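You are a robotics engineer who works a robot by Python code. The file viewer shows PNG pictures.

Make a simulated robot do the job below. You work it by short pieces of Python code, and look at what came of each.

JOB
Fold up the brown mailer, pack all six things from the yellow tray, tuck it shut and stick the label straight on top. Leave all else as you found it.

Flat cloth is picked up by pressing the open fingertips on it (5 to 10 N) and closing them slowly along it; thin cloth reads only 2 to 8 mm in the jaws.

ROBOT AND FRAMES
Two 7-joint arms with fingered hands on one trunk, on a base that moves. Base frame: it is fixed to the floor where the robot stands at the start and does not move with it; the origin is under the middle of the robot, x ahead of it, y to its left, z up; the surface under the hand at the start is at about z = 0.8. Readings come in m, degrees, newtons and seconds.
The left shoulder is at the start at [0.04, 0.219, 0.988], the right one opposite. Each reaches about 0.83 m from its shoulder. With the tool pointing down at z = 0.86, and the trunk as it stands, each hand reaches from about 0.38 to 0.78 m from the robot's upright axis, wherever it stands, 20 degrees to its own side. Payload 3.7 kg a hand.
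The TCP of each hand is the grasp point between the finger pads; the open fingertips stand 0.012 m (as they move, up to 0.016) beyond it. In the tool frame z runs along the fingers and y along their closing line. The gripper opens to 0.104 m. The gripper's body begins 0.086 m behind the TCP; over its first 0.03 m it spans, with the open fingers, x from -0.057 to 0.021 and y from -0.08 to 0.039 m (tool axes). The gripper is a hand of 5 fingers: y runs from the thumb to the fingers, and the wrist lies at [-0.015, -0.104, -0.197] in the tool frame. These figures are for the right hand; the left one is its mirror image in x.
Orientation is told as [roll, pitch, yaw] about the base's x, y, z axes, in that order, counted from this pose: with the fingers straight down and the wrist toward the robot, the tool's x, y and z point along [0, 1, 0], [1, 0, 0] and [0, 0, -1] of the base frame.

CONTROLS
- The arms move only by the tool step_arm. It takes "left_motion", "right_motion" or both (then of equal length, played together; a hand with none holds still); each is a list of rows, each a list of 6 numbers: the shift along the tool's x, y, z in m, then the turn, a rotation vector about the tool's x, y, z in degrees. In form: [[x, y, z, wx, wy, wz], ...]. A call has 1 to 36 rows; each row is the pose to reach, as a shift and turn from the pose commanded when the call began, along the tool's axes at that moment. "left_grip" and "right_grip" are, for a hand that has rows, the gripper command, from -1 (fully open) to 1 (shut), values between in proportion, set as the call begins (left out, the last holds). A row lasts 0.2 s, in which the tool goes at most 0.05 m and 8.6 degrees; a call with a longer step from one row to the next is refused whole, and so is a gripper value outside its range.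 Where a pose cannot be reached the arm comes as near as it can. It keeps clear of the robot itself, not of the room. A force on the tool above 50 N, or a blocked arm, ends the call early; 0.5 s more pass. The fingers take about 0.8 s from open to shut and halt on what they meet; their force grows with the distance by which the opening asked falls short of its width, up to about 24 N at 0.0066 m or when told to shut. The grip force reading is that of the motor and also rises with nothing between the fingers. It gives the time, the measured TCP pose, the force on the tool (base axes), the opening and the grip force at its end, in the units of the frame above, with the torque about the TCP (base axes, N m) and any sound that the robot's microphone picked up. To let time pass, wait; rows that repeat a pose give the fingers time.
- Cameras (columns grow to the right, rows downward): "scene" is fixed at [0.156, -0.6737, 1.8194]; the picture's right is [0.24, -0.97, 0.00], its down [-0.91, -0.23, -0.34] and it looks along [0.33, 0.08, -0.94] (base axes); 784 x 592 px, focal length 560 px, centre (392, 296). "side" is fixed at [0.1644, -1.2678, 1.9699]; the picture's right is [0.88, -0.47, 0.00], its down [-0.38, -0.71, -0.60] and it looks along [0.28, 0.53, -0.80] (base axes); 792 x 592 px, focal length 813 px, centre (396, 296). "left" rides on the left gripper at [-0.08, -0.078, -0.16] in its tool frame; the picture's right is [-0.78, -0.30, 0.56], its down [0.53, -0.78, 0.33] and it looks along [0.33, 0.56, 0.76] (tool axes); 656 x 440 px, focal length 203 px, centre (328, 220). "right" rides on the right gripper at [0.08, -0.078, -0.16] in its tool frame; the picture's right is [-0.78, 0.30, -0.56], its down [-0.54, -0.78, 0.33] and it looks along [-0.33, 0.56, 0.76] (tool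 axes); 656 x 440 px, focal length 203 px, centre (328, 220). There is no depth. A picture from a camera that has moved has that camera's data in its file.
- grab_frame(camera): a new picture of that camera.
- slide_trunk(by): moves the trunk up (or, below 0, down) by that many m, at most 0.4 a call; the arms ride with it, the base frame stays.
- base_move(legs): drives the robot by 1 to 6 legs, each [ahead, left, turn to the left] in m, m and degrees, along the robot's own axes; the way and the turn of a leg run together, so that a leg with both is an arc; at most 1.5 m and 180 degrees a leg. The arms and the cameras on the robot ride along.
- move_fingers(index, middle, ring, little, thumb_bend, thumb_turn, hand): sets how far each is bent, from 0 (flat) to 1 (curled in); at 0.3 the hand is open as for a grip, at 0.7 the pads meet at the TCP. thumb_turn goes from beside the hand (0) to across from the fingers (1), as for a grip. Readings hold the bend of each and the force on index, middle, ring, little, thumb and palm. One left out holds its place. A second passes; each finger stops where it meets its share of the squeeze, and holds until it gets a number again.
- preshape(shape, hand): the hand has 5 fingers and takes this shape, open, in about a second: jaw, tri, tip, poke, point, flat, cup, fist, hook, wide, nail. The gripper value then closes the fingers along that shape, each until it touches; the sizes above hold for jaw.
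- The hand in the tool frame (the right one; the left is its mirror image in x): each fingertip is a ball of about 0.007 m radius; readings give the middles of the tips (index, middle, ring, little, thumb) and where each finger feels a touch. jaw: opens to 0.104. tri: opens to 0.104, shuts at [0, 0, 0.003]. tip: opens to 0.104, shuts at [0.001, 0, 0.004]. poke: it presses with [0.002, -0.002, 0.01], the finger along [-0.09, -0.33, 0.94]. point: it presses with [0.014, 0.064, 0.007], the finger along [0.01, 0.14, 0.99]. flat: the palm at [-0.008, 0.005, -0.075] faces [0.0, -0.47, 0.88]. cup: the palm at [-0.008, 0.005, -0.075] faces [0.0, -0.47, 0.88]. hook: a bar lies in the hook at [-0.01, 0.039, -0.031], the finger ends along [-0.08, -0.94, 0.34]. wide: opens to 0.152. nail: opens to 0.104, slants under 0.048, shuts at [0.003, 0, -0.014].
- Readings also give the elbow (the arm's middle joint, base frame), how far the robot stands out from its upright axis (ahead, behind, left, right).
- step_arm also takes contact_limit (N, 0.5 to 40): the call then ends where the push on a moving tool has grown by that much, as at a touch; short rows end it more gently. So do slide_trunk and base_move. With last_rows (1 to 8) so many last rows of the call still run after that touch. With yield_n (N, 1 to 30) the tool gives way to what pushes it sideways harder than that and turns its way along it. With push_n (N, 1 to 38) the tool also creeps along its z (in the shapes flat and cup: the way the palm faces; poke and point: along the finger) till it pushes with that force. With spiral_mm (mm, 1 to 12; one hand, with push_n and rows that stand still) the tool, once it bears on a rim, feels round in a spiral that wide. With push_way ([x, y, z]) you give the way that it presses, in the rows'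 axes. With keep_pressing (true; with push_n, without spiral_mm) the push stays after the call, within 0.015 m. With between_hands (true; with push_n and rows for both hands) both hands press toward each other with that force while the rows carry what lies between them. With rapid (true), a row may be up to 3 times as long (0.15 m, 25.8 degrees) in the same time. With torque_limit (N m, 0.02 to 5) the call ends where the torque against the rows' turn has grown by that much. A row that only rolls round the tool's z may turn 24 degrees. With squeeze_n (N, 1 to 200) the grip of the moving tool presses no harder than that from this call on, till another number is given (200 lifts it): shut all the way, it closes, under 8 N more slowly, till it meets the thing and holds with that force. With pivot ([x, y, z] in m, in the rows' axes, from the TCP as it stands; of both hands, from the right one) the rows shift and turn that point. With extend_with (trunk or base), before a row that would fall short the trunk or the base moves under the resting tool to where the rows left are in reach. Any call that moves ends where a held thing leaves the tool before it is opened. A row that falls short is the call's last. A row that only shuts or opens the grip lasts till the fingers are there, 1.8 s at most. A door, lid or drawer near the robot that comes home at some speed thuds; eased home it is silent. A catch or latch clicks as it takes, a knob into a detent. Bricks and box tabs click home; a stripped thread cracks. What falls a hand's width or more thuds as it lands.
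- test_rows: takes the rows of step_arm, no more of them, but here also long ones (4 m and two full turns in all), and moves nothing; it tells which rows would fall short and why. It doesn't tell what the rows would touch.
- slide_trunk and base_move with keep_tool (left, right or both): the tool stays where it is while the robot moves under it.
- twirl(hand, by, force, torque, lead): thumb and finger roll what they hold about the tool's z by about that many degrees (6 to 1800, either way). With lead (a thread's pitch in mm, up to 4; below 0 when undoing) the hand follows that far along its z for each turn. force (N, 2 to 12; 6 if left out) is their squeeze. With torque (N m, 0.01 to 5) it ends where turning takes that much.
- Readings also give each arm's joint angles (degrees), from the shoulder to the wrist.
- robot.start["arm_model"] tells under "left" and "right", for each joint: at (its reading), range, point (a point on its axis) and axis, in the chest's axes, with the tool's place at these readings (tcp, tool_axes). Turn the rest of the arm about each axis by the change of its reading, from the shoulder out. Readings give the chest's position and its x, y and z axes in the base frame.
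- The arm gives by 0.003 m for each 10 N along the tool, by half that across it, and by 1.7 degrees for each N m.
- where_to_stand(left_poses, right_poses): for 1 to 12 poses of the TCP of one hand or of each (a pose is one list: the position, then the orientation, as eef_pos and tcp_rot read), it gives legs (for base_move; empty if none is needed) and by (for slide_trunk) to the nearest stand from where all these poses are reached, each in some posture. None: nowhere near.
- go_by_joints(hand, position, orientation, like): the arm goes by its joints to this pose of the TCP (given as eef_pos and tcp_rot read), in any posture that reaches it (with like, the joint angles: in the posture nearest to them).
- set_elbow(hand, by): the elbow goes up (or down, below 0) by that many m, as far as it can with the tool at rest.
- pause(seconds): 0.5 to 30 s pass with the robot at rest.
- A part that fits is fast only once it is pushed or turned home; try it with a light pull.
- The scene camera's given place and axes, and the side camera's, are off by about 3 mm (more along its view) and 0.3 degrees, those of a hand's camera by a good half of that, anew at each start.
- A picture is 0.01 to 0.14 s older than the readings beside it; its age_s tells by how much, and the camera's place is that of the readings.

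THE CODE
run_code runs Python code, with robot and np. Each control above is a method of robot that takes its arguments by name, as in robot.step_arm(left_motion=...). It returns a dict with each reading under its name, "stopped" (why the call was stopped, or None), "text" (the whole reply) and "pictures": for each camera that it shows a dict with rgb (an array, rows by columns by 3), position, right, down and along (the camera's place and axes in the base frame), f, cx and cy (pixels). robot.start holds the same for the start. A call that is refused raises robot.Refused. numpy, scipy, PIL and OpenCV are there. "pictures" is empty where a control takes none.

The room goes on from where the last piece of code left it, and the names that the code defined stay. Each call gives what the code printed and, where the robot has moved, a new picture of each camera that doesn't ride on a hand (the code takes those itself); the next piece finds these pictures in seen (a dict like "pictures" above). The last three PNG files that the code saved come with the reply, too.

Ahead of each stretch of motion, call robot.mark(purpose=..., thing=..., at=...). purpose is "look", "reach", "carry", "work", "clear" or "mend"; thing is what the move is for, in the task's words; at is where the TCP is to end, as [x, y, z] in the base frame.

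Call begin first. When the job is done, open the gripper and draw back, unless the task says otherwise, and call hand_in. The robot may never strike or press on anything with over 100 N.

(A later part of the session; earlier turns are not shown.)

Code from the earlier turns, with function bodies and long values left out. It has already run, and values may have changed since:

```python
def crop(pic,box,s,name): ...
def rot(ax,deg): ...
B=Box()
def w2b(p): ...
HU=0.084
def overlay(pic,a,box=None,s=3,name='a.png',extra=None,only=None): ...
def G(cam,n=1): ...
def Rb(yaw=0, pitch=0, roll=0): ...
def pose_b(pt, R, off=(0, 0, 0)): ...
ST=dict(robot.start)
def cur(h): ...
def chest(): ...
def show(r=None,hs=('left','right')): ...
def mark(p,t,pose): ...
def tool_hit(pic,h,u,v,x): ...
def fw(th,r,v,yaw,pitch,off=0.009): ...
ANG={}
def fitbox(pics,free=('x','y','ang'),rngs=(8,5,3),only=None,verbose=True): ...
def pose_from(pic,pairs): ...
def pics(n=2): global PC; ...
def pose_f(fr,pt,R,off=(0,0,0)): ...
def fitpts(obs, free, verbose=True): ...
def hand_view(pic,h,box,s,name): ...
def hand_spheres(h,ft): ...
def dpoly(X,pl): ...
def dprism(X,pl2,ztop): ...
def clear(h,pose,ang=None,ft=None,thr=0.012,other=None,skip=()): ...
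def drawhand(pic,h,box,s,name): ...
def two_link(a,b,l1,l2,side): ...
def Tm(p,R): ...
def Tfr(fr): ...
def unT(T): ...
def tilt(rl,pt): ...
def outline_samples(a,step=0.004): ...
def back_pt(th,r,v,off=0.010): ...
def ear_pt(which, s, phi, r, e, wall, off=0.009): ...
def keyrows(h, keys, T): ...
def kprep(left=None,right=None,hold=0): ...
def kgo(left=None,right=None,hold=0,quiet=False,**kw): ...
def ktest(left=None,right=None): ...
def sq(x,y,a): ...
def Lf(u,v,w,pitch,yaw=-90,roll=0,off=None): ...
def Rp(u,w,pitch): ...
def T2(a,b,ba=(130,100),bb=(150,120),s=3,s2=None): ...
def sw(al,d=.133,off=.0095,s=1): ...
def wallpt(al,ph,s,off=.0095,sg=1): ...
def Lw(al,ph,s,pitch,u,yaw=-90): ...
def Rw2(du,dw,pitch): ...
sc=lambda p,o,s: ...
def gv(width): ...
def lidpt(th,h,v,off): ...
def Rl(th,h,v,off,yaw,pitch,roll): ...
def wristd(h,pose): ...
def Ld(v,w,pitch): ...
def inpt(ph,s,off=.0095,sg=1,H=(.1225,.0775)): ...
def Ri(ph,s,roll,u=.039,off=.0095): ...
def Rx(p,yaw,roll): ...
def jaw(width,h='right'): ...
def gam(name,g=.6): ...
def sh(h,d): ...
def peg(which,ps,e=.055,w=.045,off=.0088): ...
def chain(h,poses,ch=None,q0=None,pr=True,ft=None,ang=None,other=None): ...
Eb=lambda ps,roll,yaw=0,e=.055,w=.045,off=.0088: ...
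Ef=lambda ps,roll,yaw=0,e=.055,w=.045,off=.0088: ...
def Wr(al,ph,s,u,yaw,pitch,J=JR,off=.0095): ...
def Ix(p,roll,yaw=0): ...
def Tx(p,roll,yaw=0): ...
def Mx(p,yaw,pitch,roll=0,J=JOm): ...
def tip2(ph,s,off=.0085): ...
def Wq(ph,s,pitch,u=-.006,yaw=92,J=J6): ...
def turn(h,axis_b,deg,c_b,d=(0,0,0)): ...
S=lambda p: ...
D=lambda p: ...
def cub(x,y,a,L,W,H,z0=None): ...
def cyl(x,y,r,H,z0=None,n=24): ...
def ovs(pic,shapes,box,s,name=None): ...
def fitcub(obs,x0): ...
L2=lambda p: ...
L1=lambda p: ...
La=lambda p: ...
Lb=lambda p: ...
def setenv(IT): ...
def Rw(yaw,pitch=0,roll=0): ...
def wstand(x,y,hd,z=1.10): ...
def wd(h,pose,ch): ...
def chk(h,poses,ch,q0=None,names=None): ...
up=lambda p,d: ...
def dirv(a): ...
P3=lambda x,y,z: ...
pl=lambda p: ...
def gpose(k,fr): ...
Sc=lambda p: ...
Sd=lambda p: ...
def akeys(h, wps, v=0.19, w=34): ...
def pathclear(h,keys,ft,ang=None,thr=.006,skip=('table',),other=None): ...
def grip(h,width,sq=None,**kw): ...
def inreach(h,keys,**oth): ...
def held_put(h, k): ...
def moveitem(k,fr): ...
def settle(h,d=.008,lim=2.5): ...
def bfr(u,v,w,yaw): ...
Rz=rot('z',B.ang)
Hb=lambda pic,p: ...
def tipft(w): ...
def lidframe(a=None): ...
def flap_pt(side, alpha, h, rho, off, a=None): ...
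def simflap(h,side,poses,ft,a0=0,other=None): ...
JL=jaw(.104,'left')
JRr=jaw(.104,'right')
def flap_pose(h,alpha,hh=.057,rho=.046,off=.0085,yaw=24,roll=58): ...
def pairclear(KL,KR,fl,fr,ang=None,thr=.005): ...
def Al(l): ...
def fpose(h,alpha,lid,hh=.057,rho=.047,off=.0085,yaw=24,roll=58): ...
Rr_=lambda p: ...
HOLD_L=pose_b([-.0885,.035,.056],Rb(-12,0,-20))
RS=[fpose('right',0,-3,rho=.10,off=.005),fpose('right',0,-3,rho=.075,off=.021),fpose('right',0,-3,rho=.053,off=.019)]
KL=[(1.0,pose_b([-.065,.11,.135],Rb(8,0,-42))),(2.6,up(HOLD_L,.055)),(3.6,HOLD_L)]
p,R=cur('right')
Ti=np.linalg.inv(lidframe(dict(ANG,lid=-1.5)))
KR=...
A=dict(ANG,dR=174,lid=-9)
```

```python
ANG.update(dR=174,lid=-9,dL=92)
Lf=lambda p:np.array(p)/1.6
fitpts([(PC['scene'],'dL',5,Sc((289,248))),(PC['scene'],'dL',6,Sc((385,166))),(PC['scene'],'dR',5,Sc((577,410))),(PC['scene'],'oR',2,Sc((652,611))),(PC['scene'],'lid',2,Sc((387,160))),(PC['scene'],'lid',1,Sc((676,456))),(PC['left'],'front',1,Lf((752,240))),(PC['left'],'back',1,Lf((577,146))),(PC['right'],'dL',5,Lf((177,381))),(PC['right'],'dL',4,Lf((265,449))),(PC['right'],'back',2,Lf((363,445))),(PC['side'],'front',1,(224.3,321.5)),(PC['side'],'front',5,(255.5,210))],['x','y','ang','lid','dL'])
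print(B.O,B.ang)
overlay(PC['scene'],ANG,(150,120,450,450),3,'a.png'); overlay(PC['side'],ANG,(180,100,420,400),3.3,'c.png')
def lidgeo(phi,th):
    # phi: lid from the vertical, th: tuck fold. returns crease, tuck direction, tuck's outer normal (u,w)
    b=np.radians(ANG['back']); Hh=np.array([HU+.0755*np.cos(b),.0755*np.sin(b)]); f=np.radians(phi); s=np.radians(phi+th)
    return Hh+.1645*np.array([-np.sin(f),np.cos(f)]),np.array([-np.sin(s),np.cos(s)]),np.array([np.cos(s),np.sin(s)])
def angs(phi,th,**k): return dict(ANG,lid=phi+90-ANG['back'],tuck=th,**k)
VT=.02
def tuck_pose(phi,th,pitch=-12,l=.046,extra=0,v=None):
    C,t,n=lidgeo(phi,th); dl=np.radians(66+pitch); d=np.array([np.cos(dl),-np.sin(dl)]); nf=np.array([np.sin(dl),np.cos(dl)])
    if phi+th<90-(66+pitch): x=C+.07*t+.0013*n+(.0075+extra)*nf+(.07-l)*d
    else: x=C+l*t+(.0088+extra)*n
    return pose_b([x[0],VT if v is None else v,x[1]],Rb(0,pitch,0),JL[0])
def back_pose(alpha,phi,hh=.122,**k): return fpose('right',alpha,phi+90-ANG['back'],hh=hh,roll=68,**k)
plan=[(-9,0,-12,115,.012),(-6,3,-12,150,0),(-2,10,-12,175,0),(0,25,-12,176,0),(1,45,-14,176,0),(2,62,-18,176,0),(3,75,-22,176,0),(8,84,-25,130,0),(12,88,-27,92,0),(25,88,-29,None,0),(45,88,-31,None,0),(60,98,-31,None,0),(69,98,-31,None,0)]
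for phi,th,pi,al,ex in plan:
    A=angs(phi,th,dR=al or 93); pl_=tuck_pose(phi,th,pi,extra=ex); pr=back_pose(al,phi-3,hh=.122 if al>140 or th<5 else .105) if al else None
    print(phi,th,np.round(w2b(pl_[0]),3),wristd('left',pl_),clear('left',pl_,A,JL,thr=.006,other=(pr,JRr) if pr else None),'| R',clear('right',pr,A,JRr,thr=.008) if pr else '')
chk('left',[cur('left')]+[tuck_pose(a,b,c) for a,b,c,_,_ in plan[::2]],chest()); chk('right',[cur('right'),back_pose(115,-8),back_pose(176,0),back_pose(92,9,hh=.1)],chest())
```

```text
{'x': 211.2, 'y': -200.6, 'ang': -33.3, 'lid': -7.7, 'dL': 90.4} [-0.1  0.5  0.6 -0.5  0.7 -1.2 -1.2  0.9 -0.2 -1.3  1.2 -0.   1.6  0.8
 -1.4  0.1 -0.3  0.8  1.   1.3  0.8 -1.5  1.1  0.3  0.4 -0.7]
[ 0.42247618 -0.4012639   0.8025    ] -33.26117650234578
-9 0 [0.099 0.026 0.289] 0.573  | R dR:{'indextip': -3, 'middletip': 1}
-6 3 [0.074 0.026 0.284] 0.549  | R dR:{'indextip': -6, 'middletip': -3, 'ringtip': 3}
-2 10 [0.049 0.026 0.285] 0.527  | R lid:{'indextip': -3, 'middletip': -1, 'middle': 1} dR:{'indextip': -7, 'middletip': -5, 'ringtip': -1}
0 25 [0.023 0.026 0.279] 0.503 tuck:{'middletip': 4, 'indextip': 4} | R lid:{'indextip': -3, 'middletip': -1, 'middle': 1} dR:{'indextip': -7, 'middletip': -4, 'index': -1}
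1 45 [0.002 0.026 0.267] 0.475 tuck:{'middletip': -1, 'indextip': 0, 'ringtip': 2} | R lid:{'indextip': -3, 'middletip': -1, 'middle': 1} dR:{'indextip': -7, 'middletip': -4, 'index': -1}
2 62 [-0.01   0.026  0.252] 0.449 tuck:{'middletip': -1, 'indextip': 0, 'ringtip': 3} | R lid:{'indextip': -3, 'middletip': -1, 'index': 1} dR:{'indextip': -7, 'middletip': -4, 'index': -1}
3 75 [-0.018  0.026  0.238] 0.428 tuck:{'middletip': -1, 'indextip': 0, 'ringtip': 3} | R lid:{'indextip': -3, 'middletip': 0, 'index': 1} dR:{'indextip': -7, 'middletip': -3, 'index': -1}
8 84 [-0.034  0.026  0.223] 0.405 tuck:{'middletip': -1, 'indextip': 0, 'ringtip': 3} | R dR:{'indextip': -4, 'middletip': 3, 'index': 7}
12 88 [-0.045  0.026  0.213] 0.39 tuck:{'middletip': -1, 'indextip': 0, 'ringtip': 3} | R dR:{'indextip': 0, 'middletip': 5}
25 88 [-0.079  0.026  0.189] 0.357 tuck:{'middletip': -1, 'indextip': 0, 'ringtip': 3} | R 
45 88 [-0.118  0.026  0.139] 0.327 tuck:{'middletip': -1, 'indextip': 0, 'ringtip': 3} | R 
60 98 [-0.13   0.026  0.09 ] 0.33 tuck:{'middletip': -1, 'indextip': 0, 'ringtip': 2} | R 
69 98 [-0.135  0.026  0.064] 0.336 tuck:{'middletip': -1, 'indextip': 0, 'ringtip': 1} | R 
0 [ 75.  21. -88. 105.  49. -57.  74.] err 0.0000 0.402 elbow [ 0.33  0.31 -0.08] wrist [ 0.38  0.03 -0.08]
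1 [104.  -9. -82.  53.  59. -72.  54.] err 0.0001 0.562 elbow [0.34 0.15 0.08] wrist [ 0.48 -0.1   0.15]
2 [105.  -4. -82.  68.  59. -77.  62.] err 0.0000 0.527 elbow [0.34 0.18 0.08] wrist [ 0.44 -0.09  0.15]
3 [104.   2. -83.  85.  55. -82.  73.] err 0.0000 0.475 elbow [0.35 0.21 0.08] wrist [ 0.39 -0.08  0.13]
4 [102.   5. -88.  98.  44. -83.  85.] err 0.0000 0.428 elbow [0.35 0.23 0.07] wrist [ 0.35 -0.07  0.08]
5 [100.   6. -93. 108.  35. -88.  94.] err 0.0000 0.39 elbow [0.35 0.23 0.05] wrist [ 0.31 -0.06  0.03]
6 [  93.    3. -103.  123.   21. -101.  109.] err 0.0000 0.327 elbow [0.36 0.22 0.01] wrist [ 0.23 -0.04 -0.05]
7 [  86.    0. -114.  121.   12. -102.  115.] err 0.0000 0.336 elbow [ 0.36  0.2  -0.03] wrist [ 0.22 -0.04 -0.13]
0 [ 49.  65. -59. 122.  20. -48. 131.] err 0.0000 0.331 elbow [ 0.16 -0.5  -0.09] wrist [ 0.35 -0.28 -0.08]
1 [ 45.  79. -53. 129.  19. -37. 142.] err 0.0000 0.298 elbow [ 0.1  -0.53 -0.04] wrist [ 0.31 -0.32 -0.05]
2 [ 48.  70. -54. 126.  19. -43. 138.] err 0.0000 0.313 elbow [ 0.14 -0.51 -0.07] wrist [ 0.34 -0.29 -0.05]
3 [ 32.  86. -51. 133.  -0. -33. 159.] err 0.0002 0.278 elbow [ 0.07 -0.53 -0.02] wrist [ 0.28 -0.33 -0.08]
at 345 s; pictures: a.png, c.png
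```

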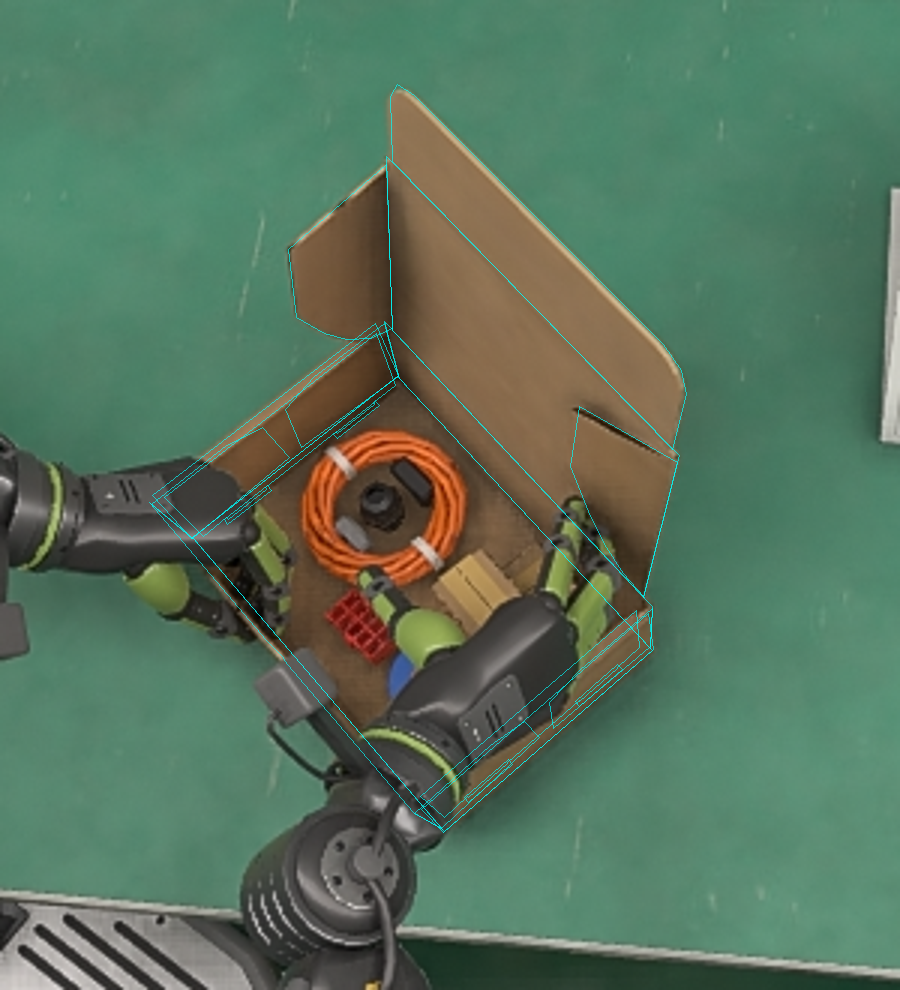

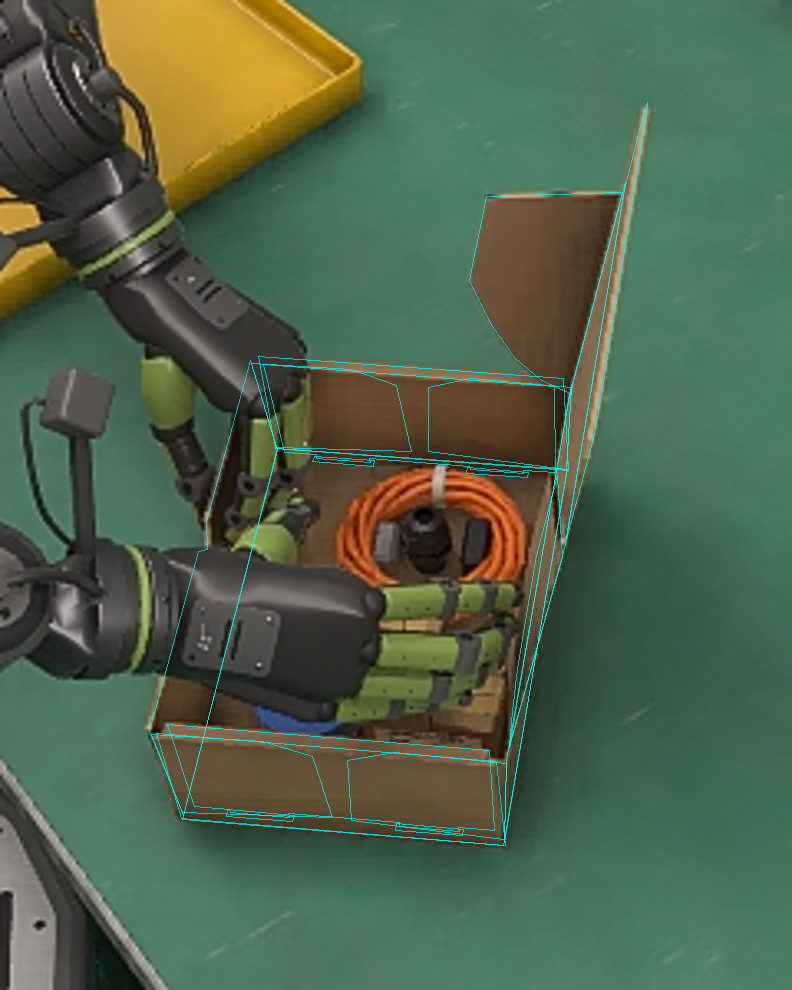

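```python
B.O[:2]=(0.4217,-0.4010); B.ang=-33.4
H0=tuck_pose(-9,0,-12,extra=.008); sb=lambda p,d:(p[0]+rot('z',B.ang)@np.array(d,float),p[1]); Rz=rot('z',B.ang)
KL=[(0.4,sh('left',[0,0,.008])),(0.6,sh('left',[0,.001,.016])),(1.2,sh('left',[-.005,.016,.075])),(2.3,pose_b([-.05,.045,.26],Rb(-5,-8,-8))),(2.9,sb(H0,[-.07,.004,.04])),(3.4,sb(H0,[-.018,0,.034])),(4.0,sb(H0,[0,0,.006]))]
KR=[(0.7,fpose('right',150,-5,hh=.058,off=.010)),(1.4,fpose('right',118,-4,hh=.065,rho=.049,off=.011,roll=60)),(2.4,back_pose(106,-8,hh=.10,rho=.049,off=.010)),(3.2,back_pose(112,-8,rho=.048))]
pairclear(KL,KR,JL,JRr,ang=angs(-8.5,0,dR=178),thr=.006)
if inreach('left',KL,right=KR):
    mark('reach','tuck flap of the mailer',H0)
    r=kgo(left=KL,right=KR,left_grip=-1)
pics(2); ANG.update(lid=-4,dR=112)
overlay(PC['scene'],ANG,(150,120,450,450),3,'a.png'); overlay(PC['side'],ANG,(180,60,420,360),3.3,'c.png'); overlay(PC['right'],ANG,None,1.6,'b.png')
```

```text
0 L  | R lid:{'indextip': 5} dR:{'indextip': 4, 'middletip': 5}
20 rows: every row is in reach
stopped: None | t 349.7 | []
   ["left joints allow a turn about the tool's z of: [60.0, -20.0]", "right joints allow a turn about the tool's z of: [150.0, -40.0]"]
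left tcp_b [0.0958 0.0222 0.2813] rpy_b [  0.6 -11.3  -0.2] F_b [0.3 0.2 0.5] w 0.1027 ff [0.0, 0.0, 0.1, 0.1, 0.1, 0.1] q [107. -10. -85.  51.  64. -70.  52.]
right tcp_b [ 0.0049 -0.0888  0.1975] rpy_b [ 68.1   0.2 -24.2] F_b [-0.3 -0.7  0.1] w 0.0955 ff [0.9, 0.0, 0.1, 0.1, 0.1, 0.0] q [ 47.  80. -54. 131.  20. -38. 143.]
at 354 s; pictures: scene, side, a.png, c.png, b.png
```

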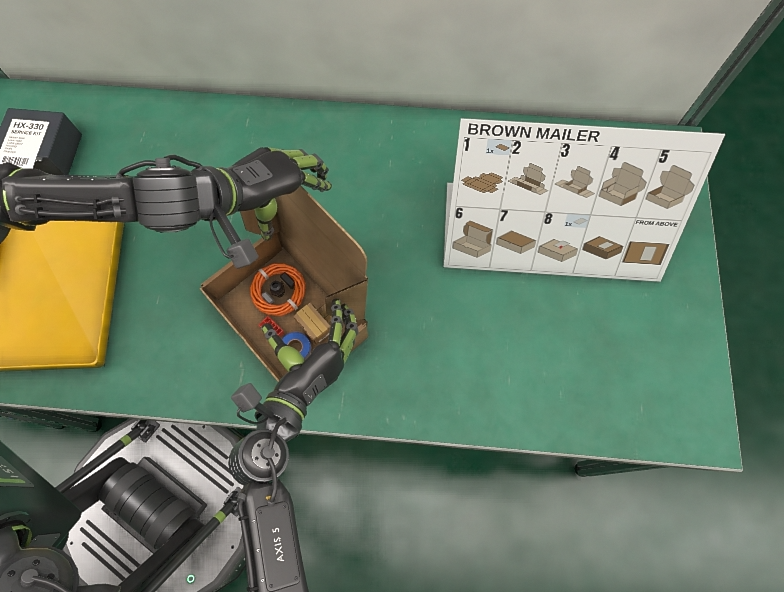

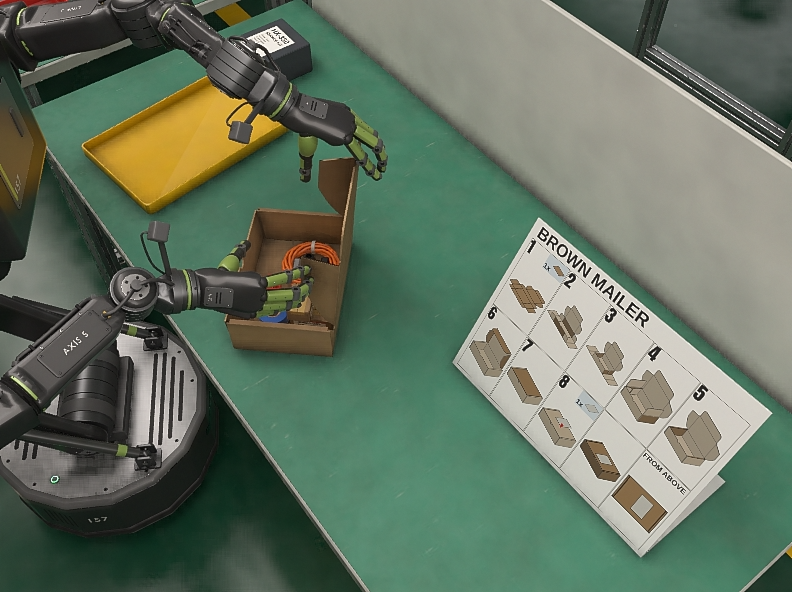

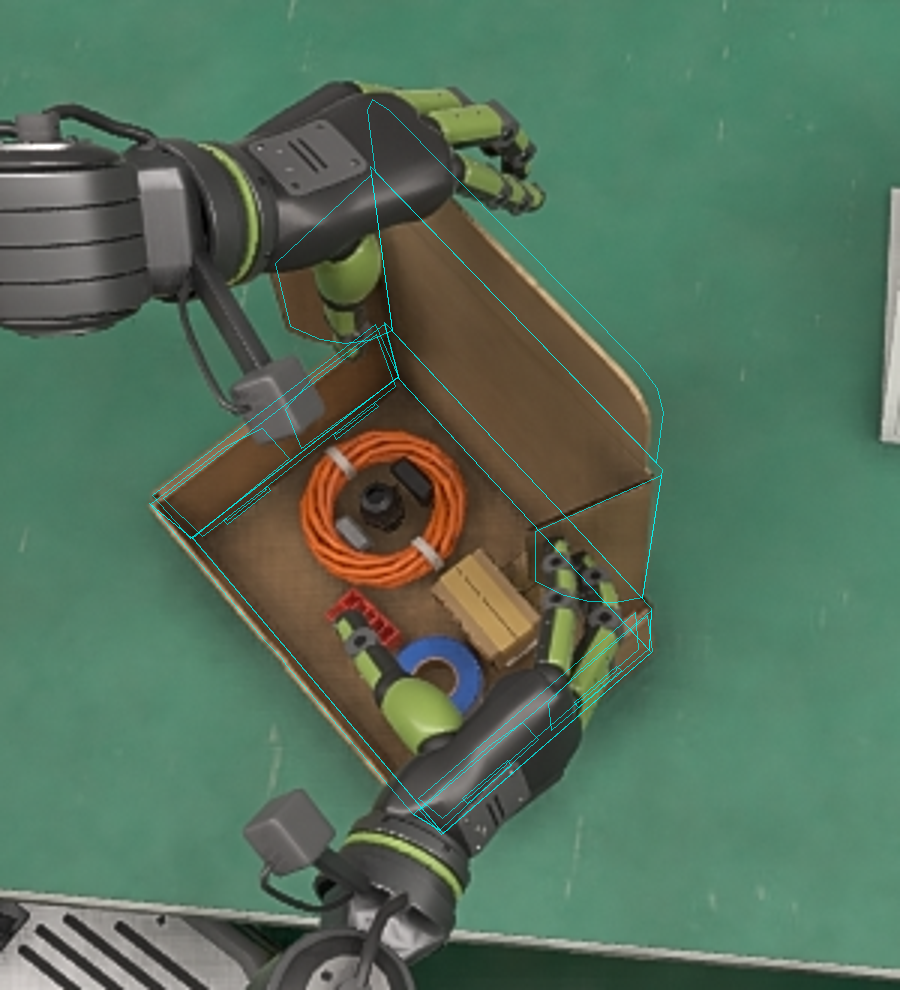

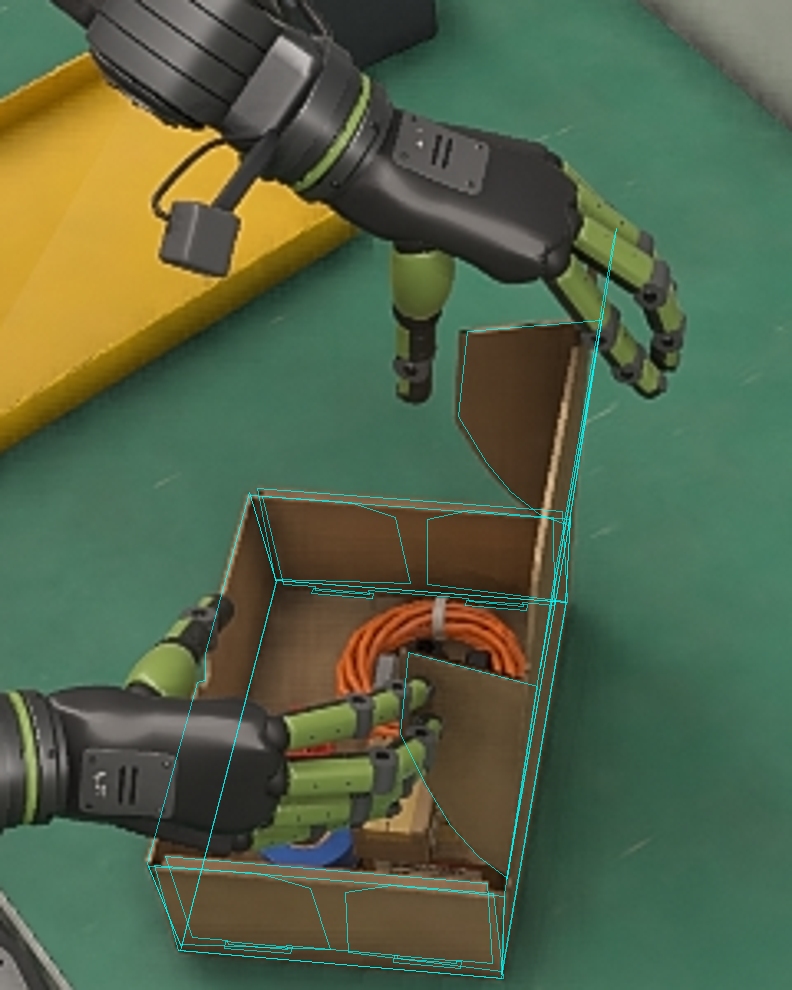

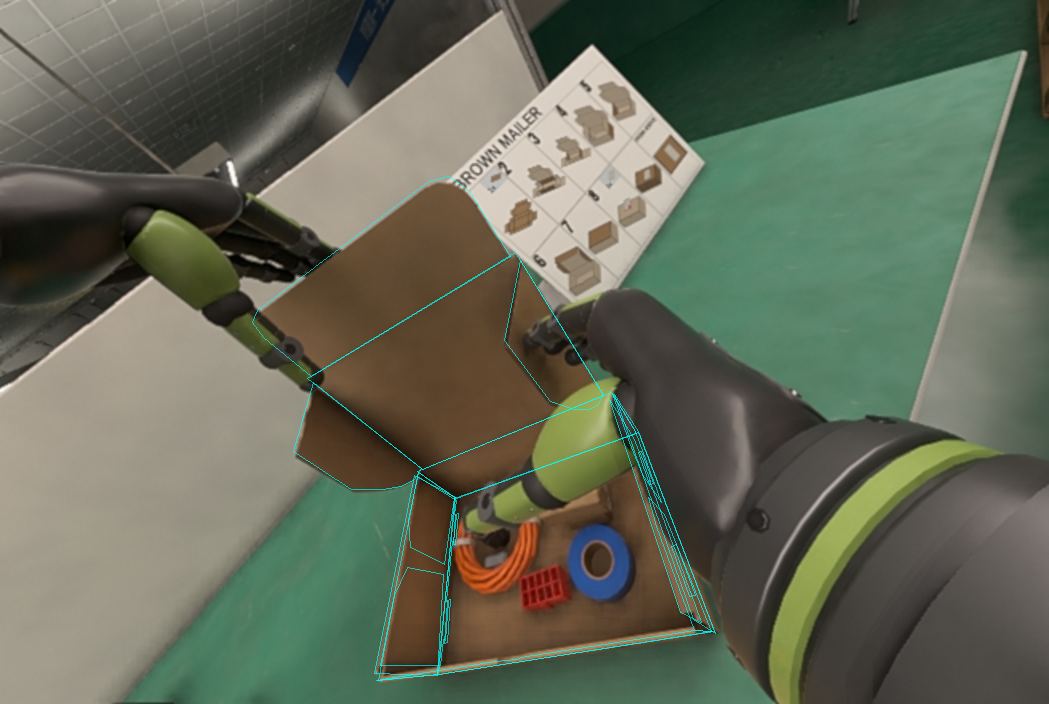

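```python
KL=[(0.7,tuck_pose(-6,0,-12,l=.040,extra=.001)),(1.3,tuck_pose(-4,6,-12,l=.042)),(1.9,tuck_pose(-1,20,-12,l=.044)),(2.5,tuck_pose(0,38,-13)),(3.1,tuck_pose(1,56,-16)),(3.8,tuck_pose(2,73,-21))]
KR=[(0.6,back_pose(145,-7,rho=.048)),(1.3,back_pose(176,-4,rho=.048)),(2.0,back_pose(176,-3.5,rho=.048)),(3.1,back_pose(176,-1,rho=.048)),(3.8,back_pose(174,1,rho=.048))]
if inreach('left',KL,right=KR):
    mark('work','tuck flap of the mailer',KL[-1][1])
    r=kgo(left=KL,right=KR); print(ST['left_touch'],ST['right_touch'])
pics(2); ANG.update(angs(2,73,dR=174))
overlay(PC['scene'],ANG,(150,120,450,450),3,'a.png'); overlay(PC['side'],ANG,(180,60,420,360),3.3,'c.png'); overlay(PC['right'],ANG,None,1.6,'b.png')
```

```text
19 rows: every row is in reach
stopped: None | t 360.9 | []
   ["left joints allow a turn about the tool's z of: [150.0, -80.0]", "right joints allow a turn about the tool's z of: [90.0, -360.0]"]
left tcp_b [-0.0147  0.0294  0.2442] rpy_b [ -0.2 -21.3   0.2] F_b [1.6 0.8 3. ] w 0.1016 ff [3.3, 0.1, 0.1, 0.0, 0.0, 0.0] q [107.   6. -91.  98.  48. -80.  87.]
right tcp_b [ 0.0181 -0.0529  0.193 ] rpy_b [ 67.9  -0.  -24.2] F_b [-1.5 -1.6 -1.7] w 0.0954 ff [2.2, 0.0, 0.1, 0.1, 0.1, 0.1] q [ 49.  70. -54. 128.  19. -45. 139.]
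[[-0.009, 0.042, -0.0226], None, None, None, None] [[0.0098, 0.0588, 0.0104], None, None, None, None]
at 365 s; pictures: scene, side, a.png, c.png, b.png
```

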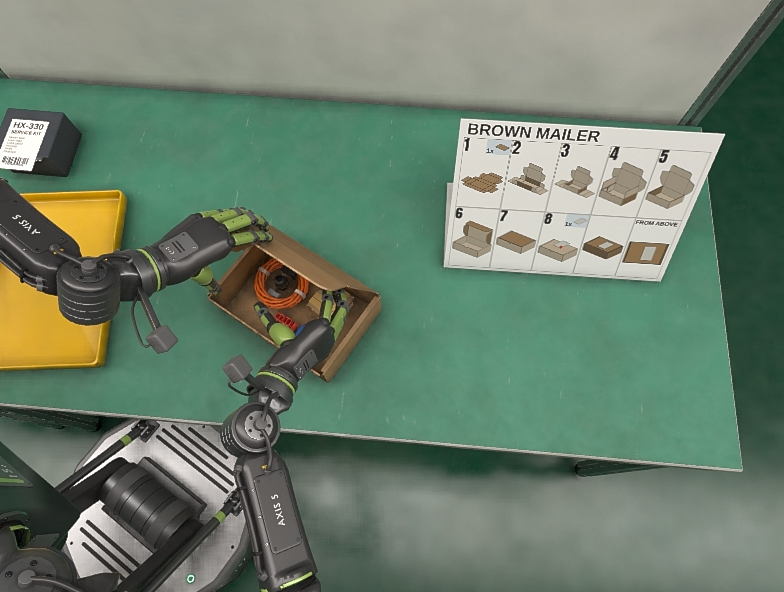

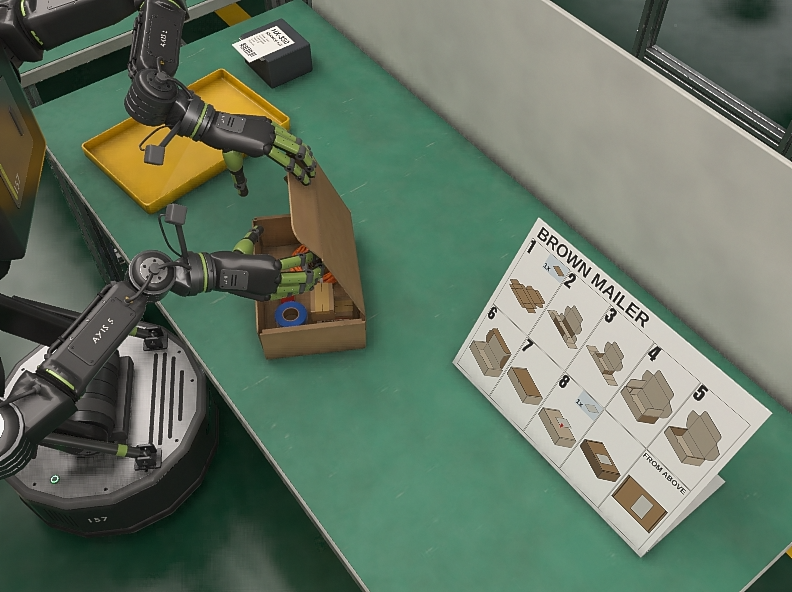

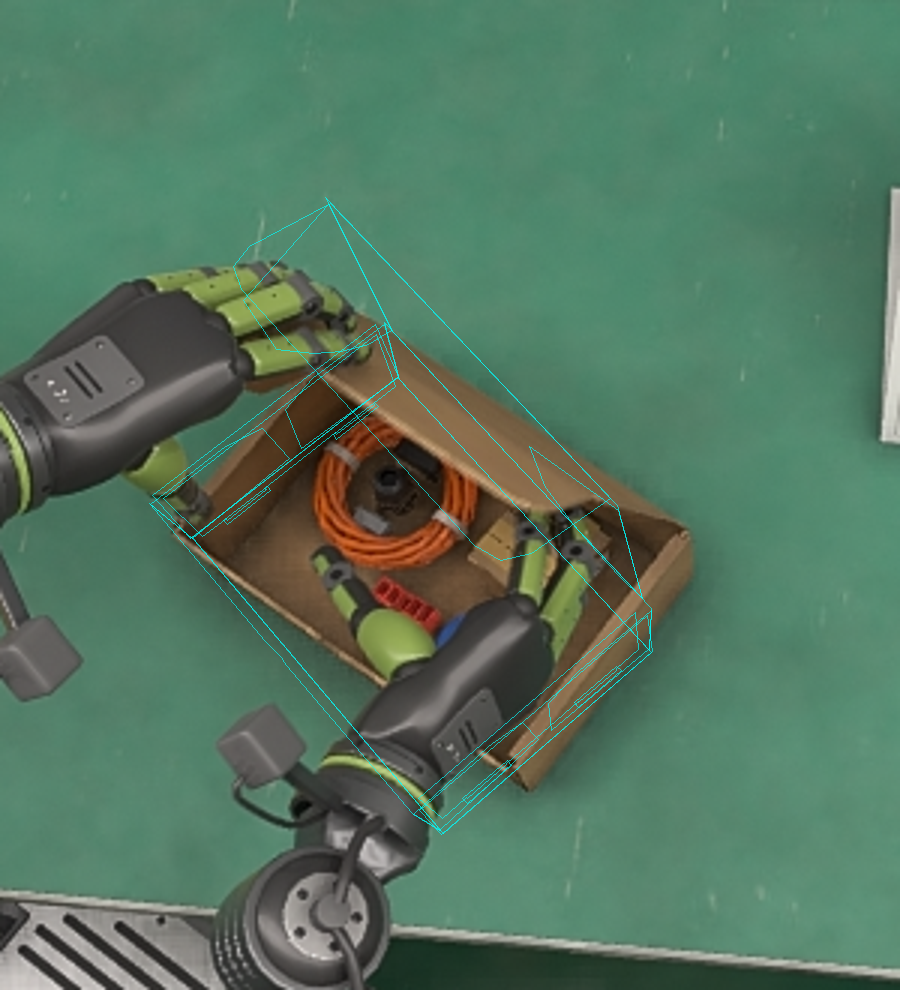

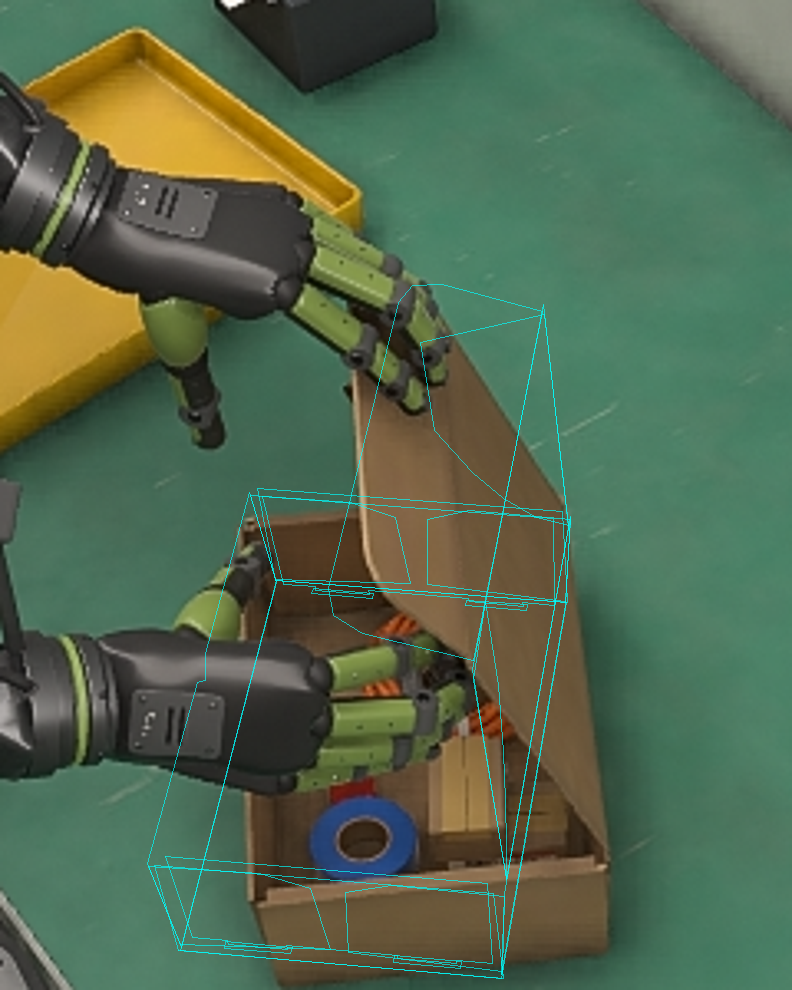

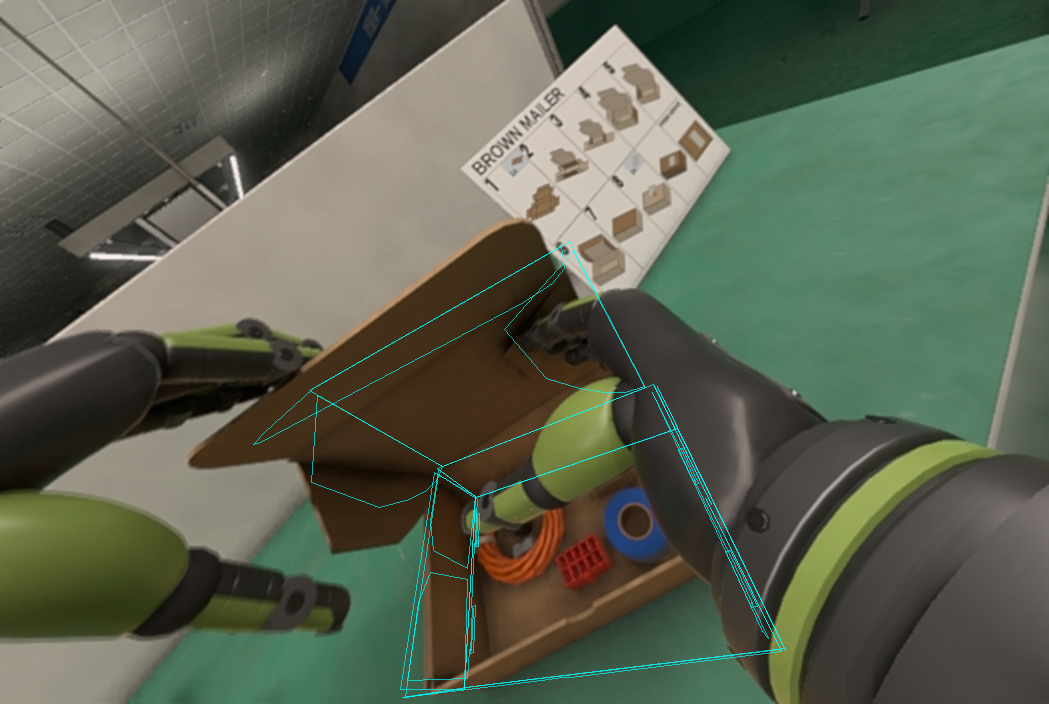

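```python
pics(4); Rf=lambda p:np.array(p)/1.6; Se=lambda p:sc(p,(180,60),3.3)
B.O[:2]=(0.44,-0.405); B.ang=-20; ANG.update(lid=25,tuck=20,dL=88,dR=130)
fitpts([(PC['scene'],'front',1,Sc((527,790))),(PC['scene'],'front',5,Sc((172,533))),(PC['scene'],'oR',2,Sc((692,533))),(PC['side'],'front',1,Se((250,901))),(PC['side'],'front',5,Se((245,523))),(PC['side'],'oR',2,Se((607,860))),(PC['side'],'oR',1,Se((608,948))),(PC['side'],'oR',0,Se((280,983))),(PC['right'],'front',5,Rf((428,690))),(PC['right'],'front',3,Rf((608,606))),(PC['right'],'dL',5,Rf((331,552))),(PC['right'],'dL',4,Rf((400,544))),(PC['right'],'lid',2,Rf((290,462))),(PC['right'],'tuck',5,Rf((189,463))),(PC['right'],'tuck',2,Rf((525,221))),(PC['scene'],'lid',1,Sc((604,503))),(PC['side'],'tuck',2,Se((372,570)))],['x','y','ang','lid','tuck','dL'])
print(B.O,B.ang); Rz=rot('z',B.ang); show()
overlay(PC['scene'],ANG,(190,190,400,400),4.5,'a.png'); overlay(PC['left'],ANG,None,1.8,'c.png'); overlay(PC['right'],ANG,(80,110,480,440),2.8,'b.png')
```

```text
{'x': 221.1, 'y': -209.5, 'ang': -19.9, 'lid': 26.0, 'tuck': 14.9, 'dL': 86.0} [ -3.5  -6.1   1.6   0.9   0.8  -0.    1.7   2.2  -1.7   2.1   0.4   3.1
   1.4   2.2   1.1   3.    2.    2.3 -12.7   4.6   1.3   1.2  -1.1  -0.7
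   0.3  -1.9  -0.8   1.6   0.7  -3.5   1.6   1.2   0.9   5.6]
[ 0.44219271 -0.41890817  0.8025    ] -19.93706227250442
left tcp_b [-0.0328  0.0418  0.2442] rpy_b [ -0.2 -21.3 -13.3] F_b [1.8 0.4 3. ] w 0.1016 ff [3.3, 0.1, 0.1, 0.0, 0.0, 0.0] q [107.   6. -91.  98.  48. -80.  87.]
right tcp_b [-0.0201 -0.0458  0.193 ] rpy_b [ 67.9   0.  -37.7] F_b [-1.8 -1.2 -1.7] w 0.0954 ff [2.2, 0.0, 0.1, 0.1, 0.1, 0.1] q [ 49.  70. -54. 128.  19. -45. 139.]
at 375 s; pictures: a.png, c.png, b.png
```

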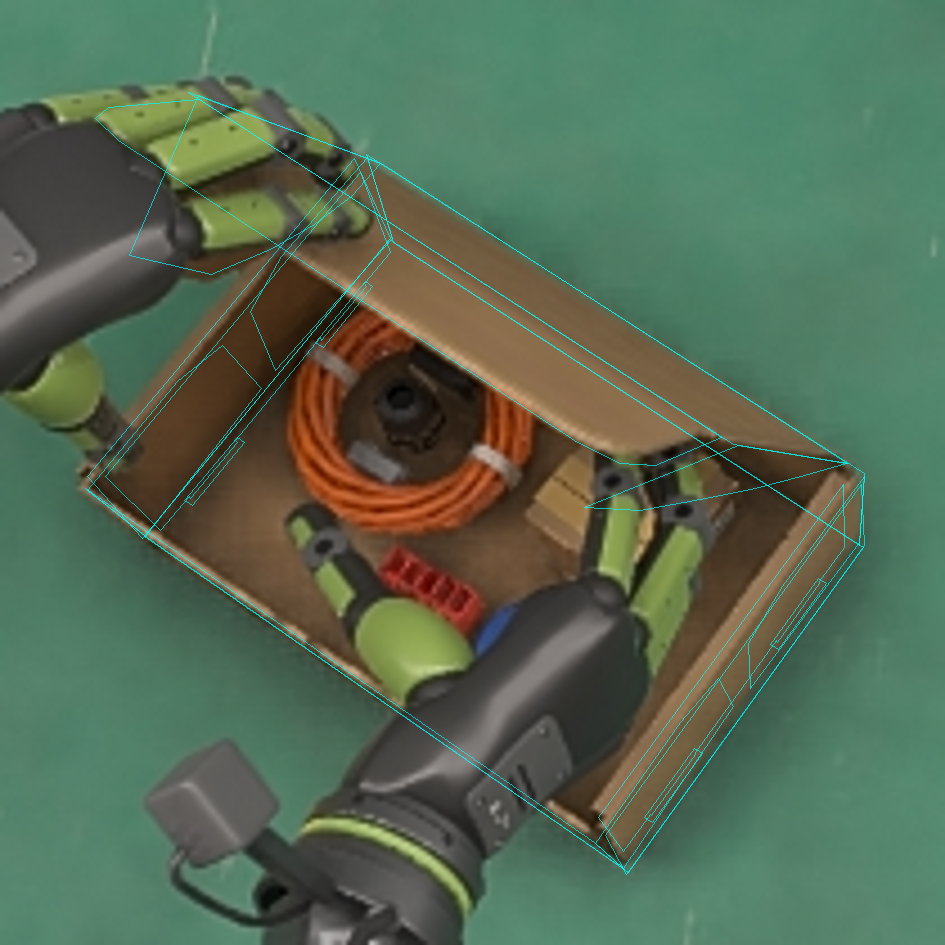

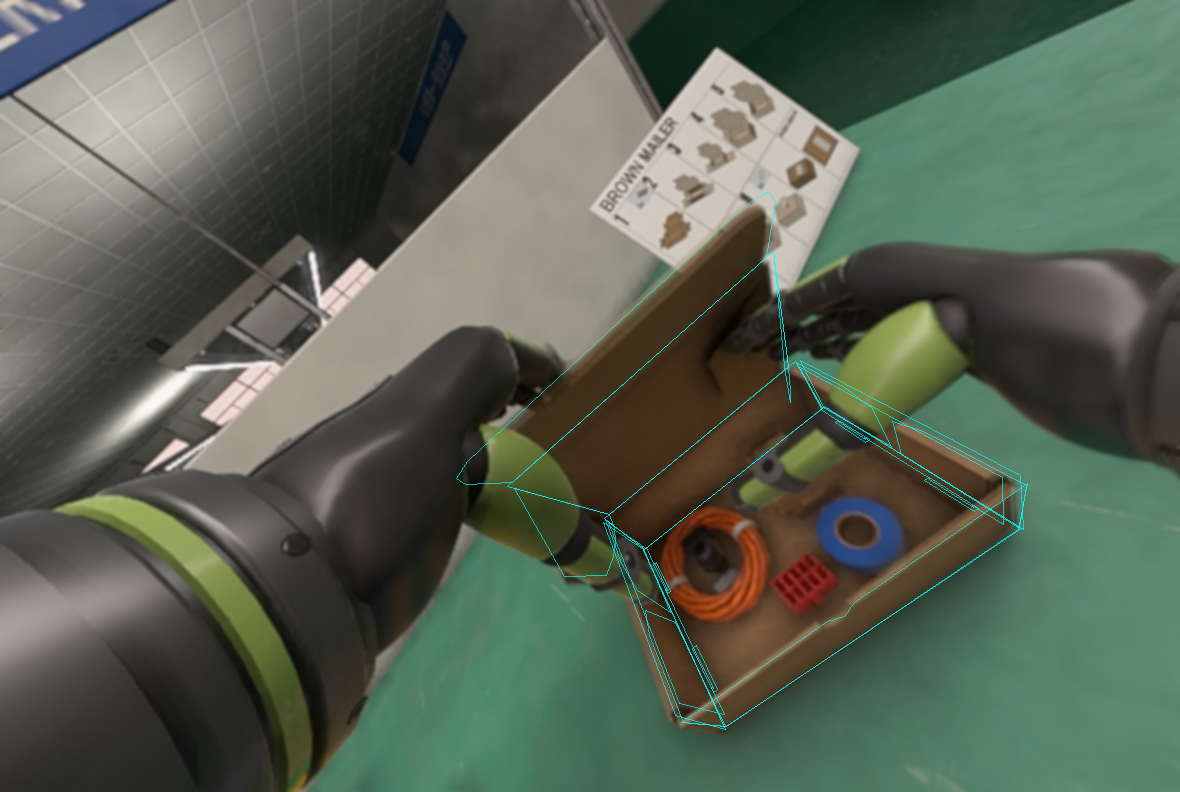

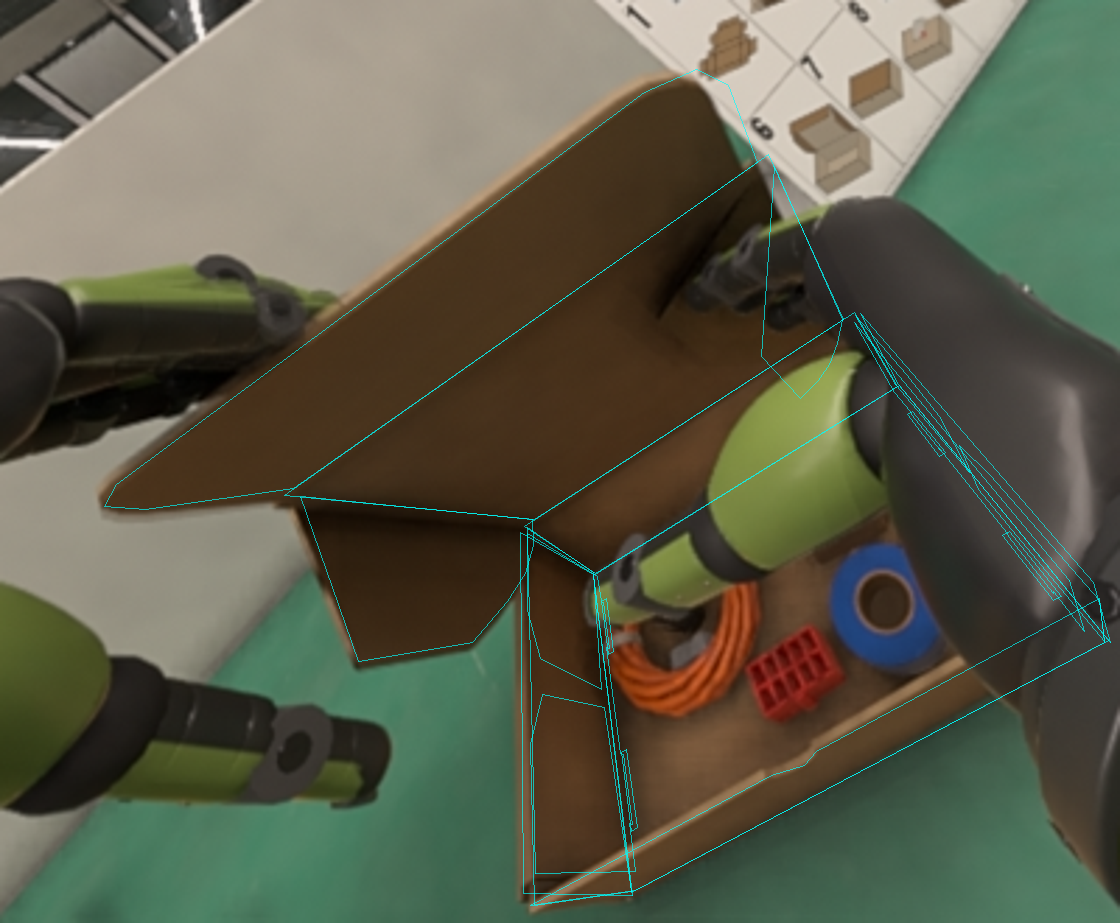

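```python
S2=lambda p:sc(p,(190,190),4.5); R2=lambda p:sc(p,(80,110),2.8); L18=lambda p:np.array(p)/1.8
ANG['dR']=165
fitpts([(PC['scene'],'front',5,S2((82,474))),(PC['scene'],'oR',2,S2((862,478))),(PC['side'],'front',1,Se((250,901))),(PC['side'],'front',5,Se((245,523))),(PC['side'],'oR',2,Se((607,860))),(PC['right'],'front',5,R2((531,908))),(PC['right'],'dL',5,R2((356,665))),(PC['right'],'dL',4,R2((473,646))),(PC['right'],'lid',2,R2((277,503))),(PC['right'],'tuck',5,R2((100,500))),(PC['right'],'dR',5,R2((660,315))),(PC['left'],'dR',5,L18((708,362))),(PC['left'],'dR',4,L18((720,393))),(PC['left'],'front',5,L18((678,724))),(PC['left'],'oR',3,L18((1022,487))),(PC['left'],'back',1,L18((797,368))),(PC['left'],'lid',1,L18((770,258))),(PC['scene'],'lid',1,S2((718,436)))],['x','y','ang','lid','tuck','dL','dR'])
print(B.O,B.ang); Rz=rot('z',B.ang); show()
Ti=np.linalg.inv(lidframe())
for h in('right','left'):
    p,R=cur(h)
    for x in list(ST[h+'_fingertips'])+[ST[h+'_touch'][0]]: X=w2b(p+R@np.array(x)); print(h,np.round(X,4),np.round((Ti@np.r_[X,1])[:3]-[.1595,0,0],4))
phi=ANG['lid']+ANG['back']-90; C,t,n=lidgeo(phi,ANG['tuck']); print(phi,C,C+.07*t)
overlay(PC['scene'],ANG,(190,190,400,400),4.5,'a.png'); overlay(PC['right'],ANG,(170,250,330,400),6,'b.png'); crop(PC['right'],(170,250,330,400),6,'c.png')
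```

```text
{'x': 221.5, 'y': -207.5, 'ang': -20.5, 'lid': 26.3, 'tuck': 10.5, 'dL': 87.8, 'dR': 172.7} [-1.1  1.5 -2.2  1.4  0.4 -0.1 -1.4  0.1 -1.   1.7 -3.5  0.3  0.2 -0.2
 -0.8 -0.8  0.5 -0.9 -2.4  0.3 -0.6 -0.4  0.3 -2.6  3.3 -0.9 -1.2  0.5
 -2.5 -2.4 -1.5 -2.2  0.8 -0.6  0.4  2.2]
[ 0.44293001 -0.41497724  0.8025    ] -20.5254805229795
left tcp_b [-0.0326  0.0375  0.2442] rpy_b [ -0.2 -21.3 -12.7] F_b [1.8 0.4 3. ] w 0.1016 ff [3.3, 0.1, 0.1, 0.0, 0.0, 0.0] q [107.   6. -91.  98.  48. -80.  87.]
right tcp_b [-0.0189 -0.0499  0.193 ] rpy_b [ 67.9   0.  -37.1] F_b [-1.8 -1.2 -1.7] w 0.0954 ff [2.2, 0.0, 0.1, 0.1, 0.1, 0.1] q [ 49.  70. -54. 128.  19. -45. 139.]
right [ 0.0272 -0.0773  0.1974] [ 0.1366 -0.0773  0.0126]
right [ 0.0281 -0.0856  0.1811] [ 0.1212 -0.0856  0.0178]
right [ 0.0218 -0.0936  0.1674] [ 0.1108 -0.0936  0.0288]
right [ 0.0061 -0.1112  0.1599] [ 0.1098 -0.1112  0.0461]
right [-0.065  -0.012   0.1927] [ 0.1667 -0.012   0.0998]
right [ 0.036  -0.0747  0.1982] [ 0.1341 -0.0747  0.0041]
left [0.0196 0.0193 0.2624] [ 0.1998  0.0193 -0.0047]
left [0.0247 0.0353 0.262 ] [ 0.1975  0.0353 -0.0092]
left [0.0268 0.0518 0.2655] [ 0.2     0.0518 -0.0125]
left [0.0219 0.0689 0.2809] [ 0.2162  0.0689 -0.0137]
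left [-0.086   0.0494  0.2207] [0.2005 0.0494 0.1088]
left [-0.0044  0.0221  0.2805] [0.2256 0.0221 0.0108]
21.898496816571452 [0.02846528 0.22790619] [-0.00902978  0.28701728]
at 375 s; pictures: a.png, b.png, c.png
```

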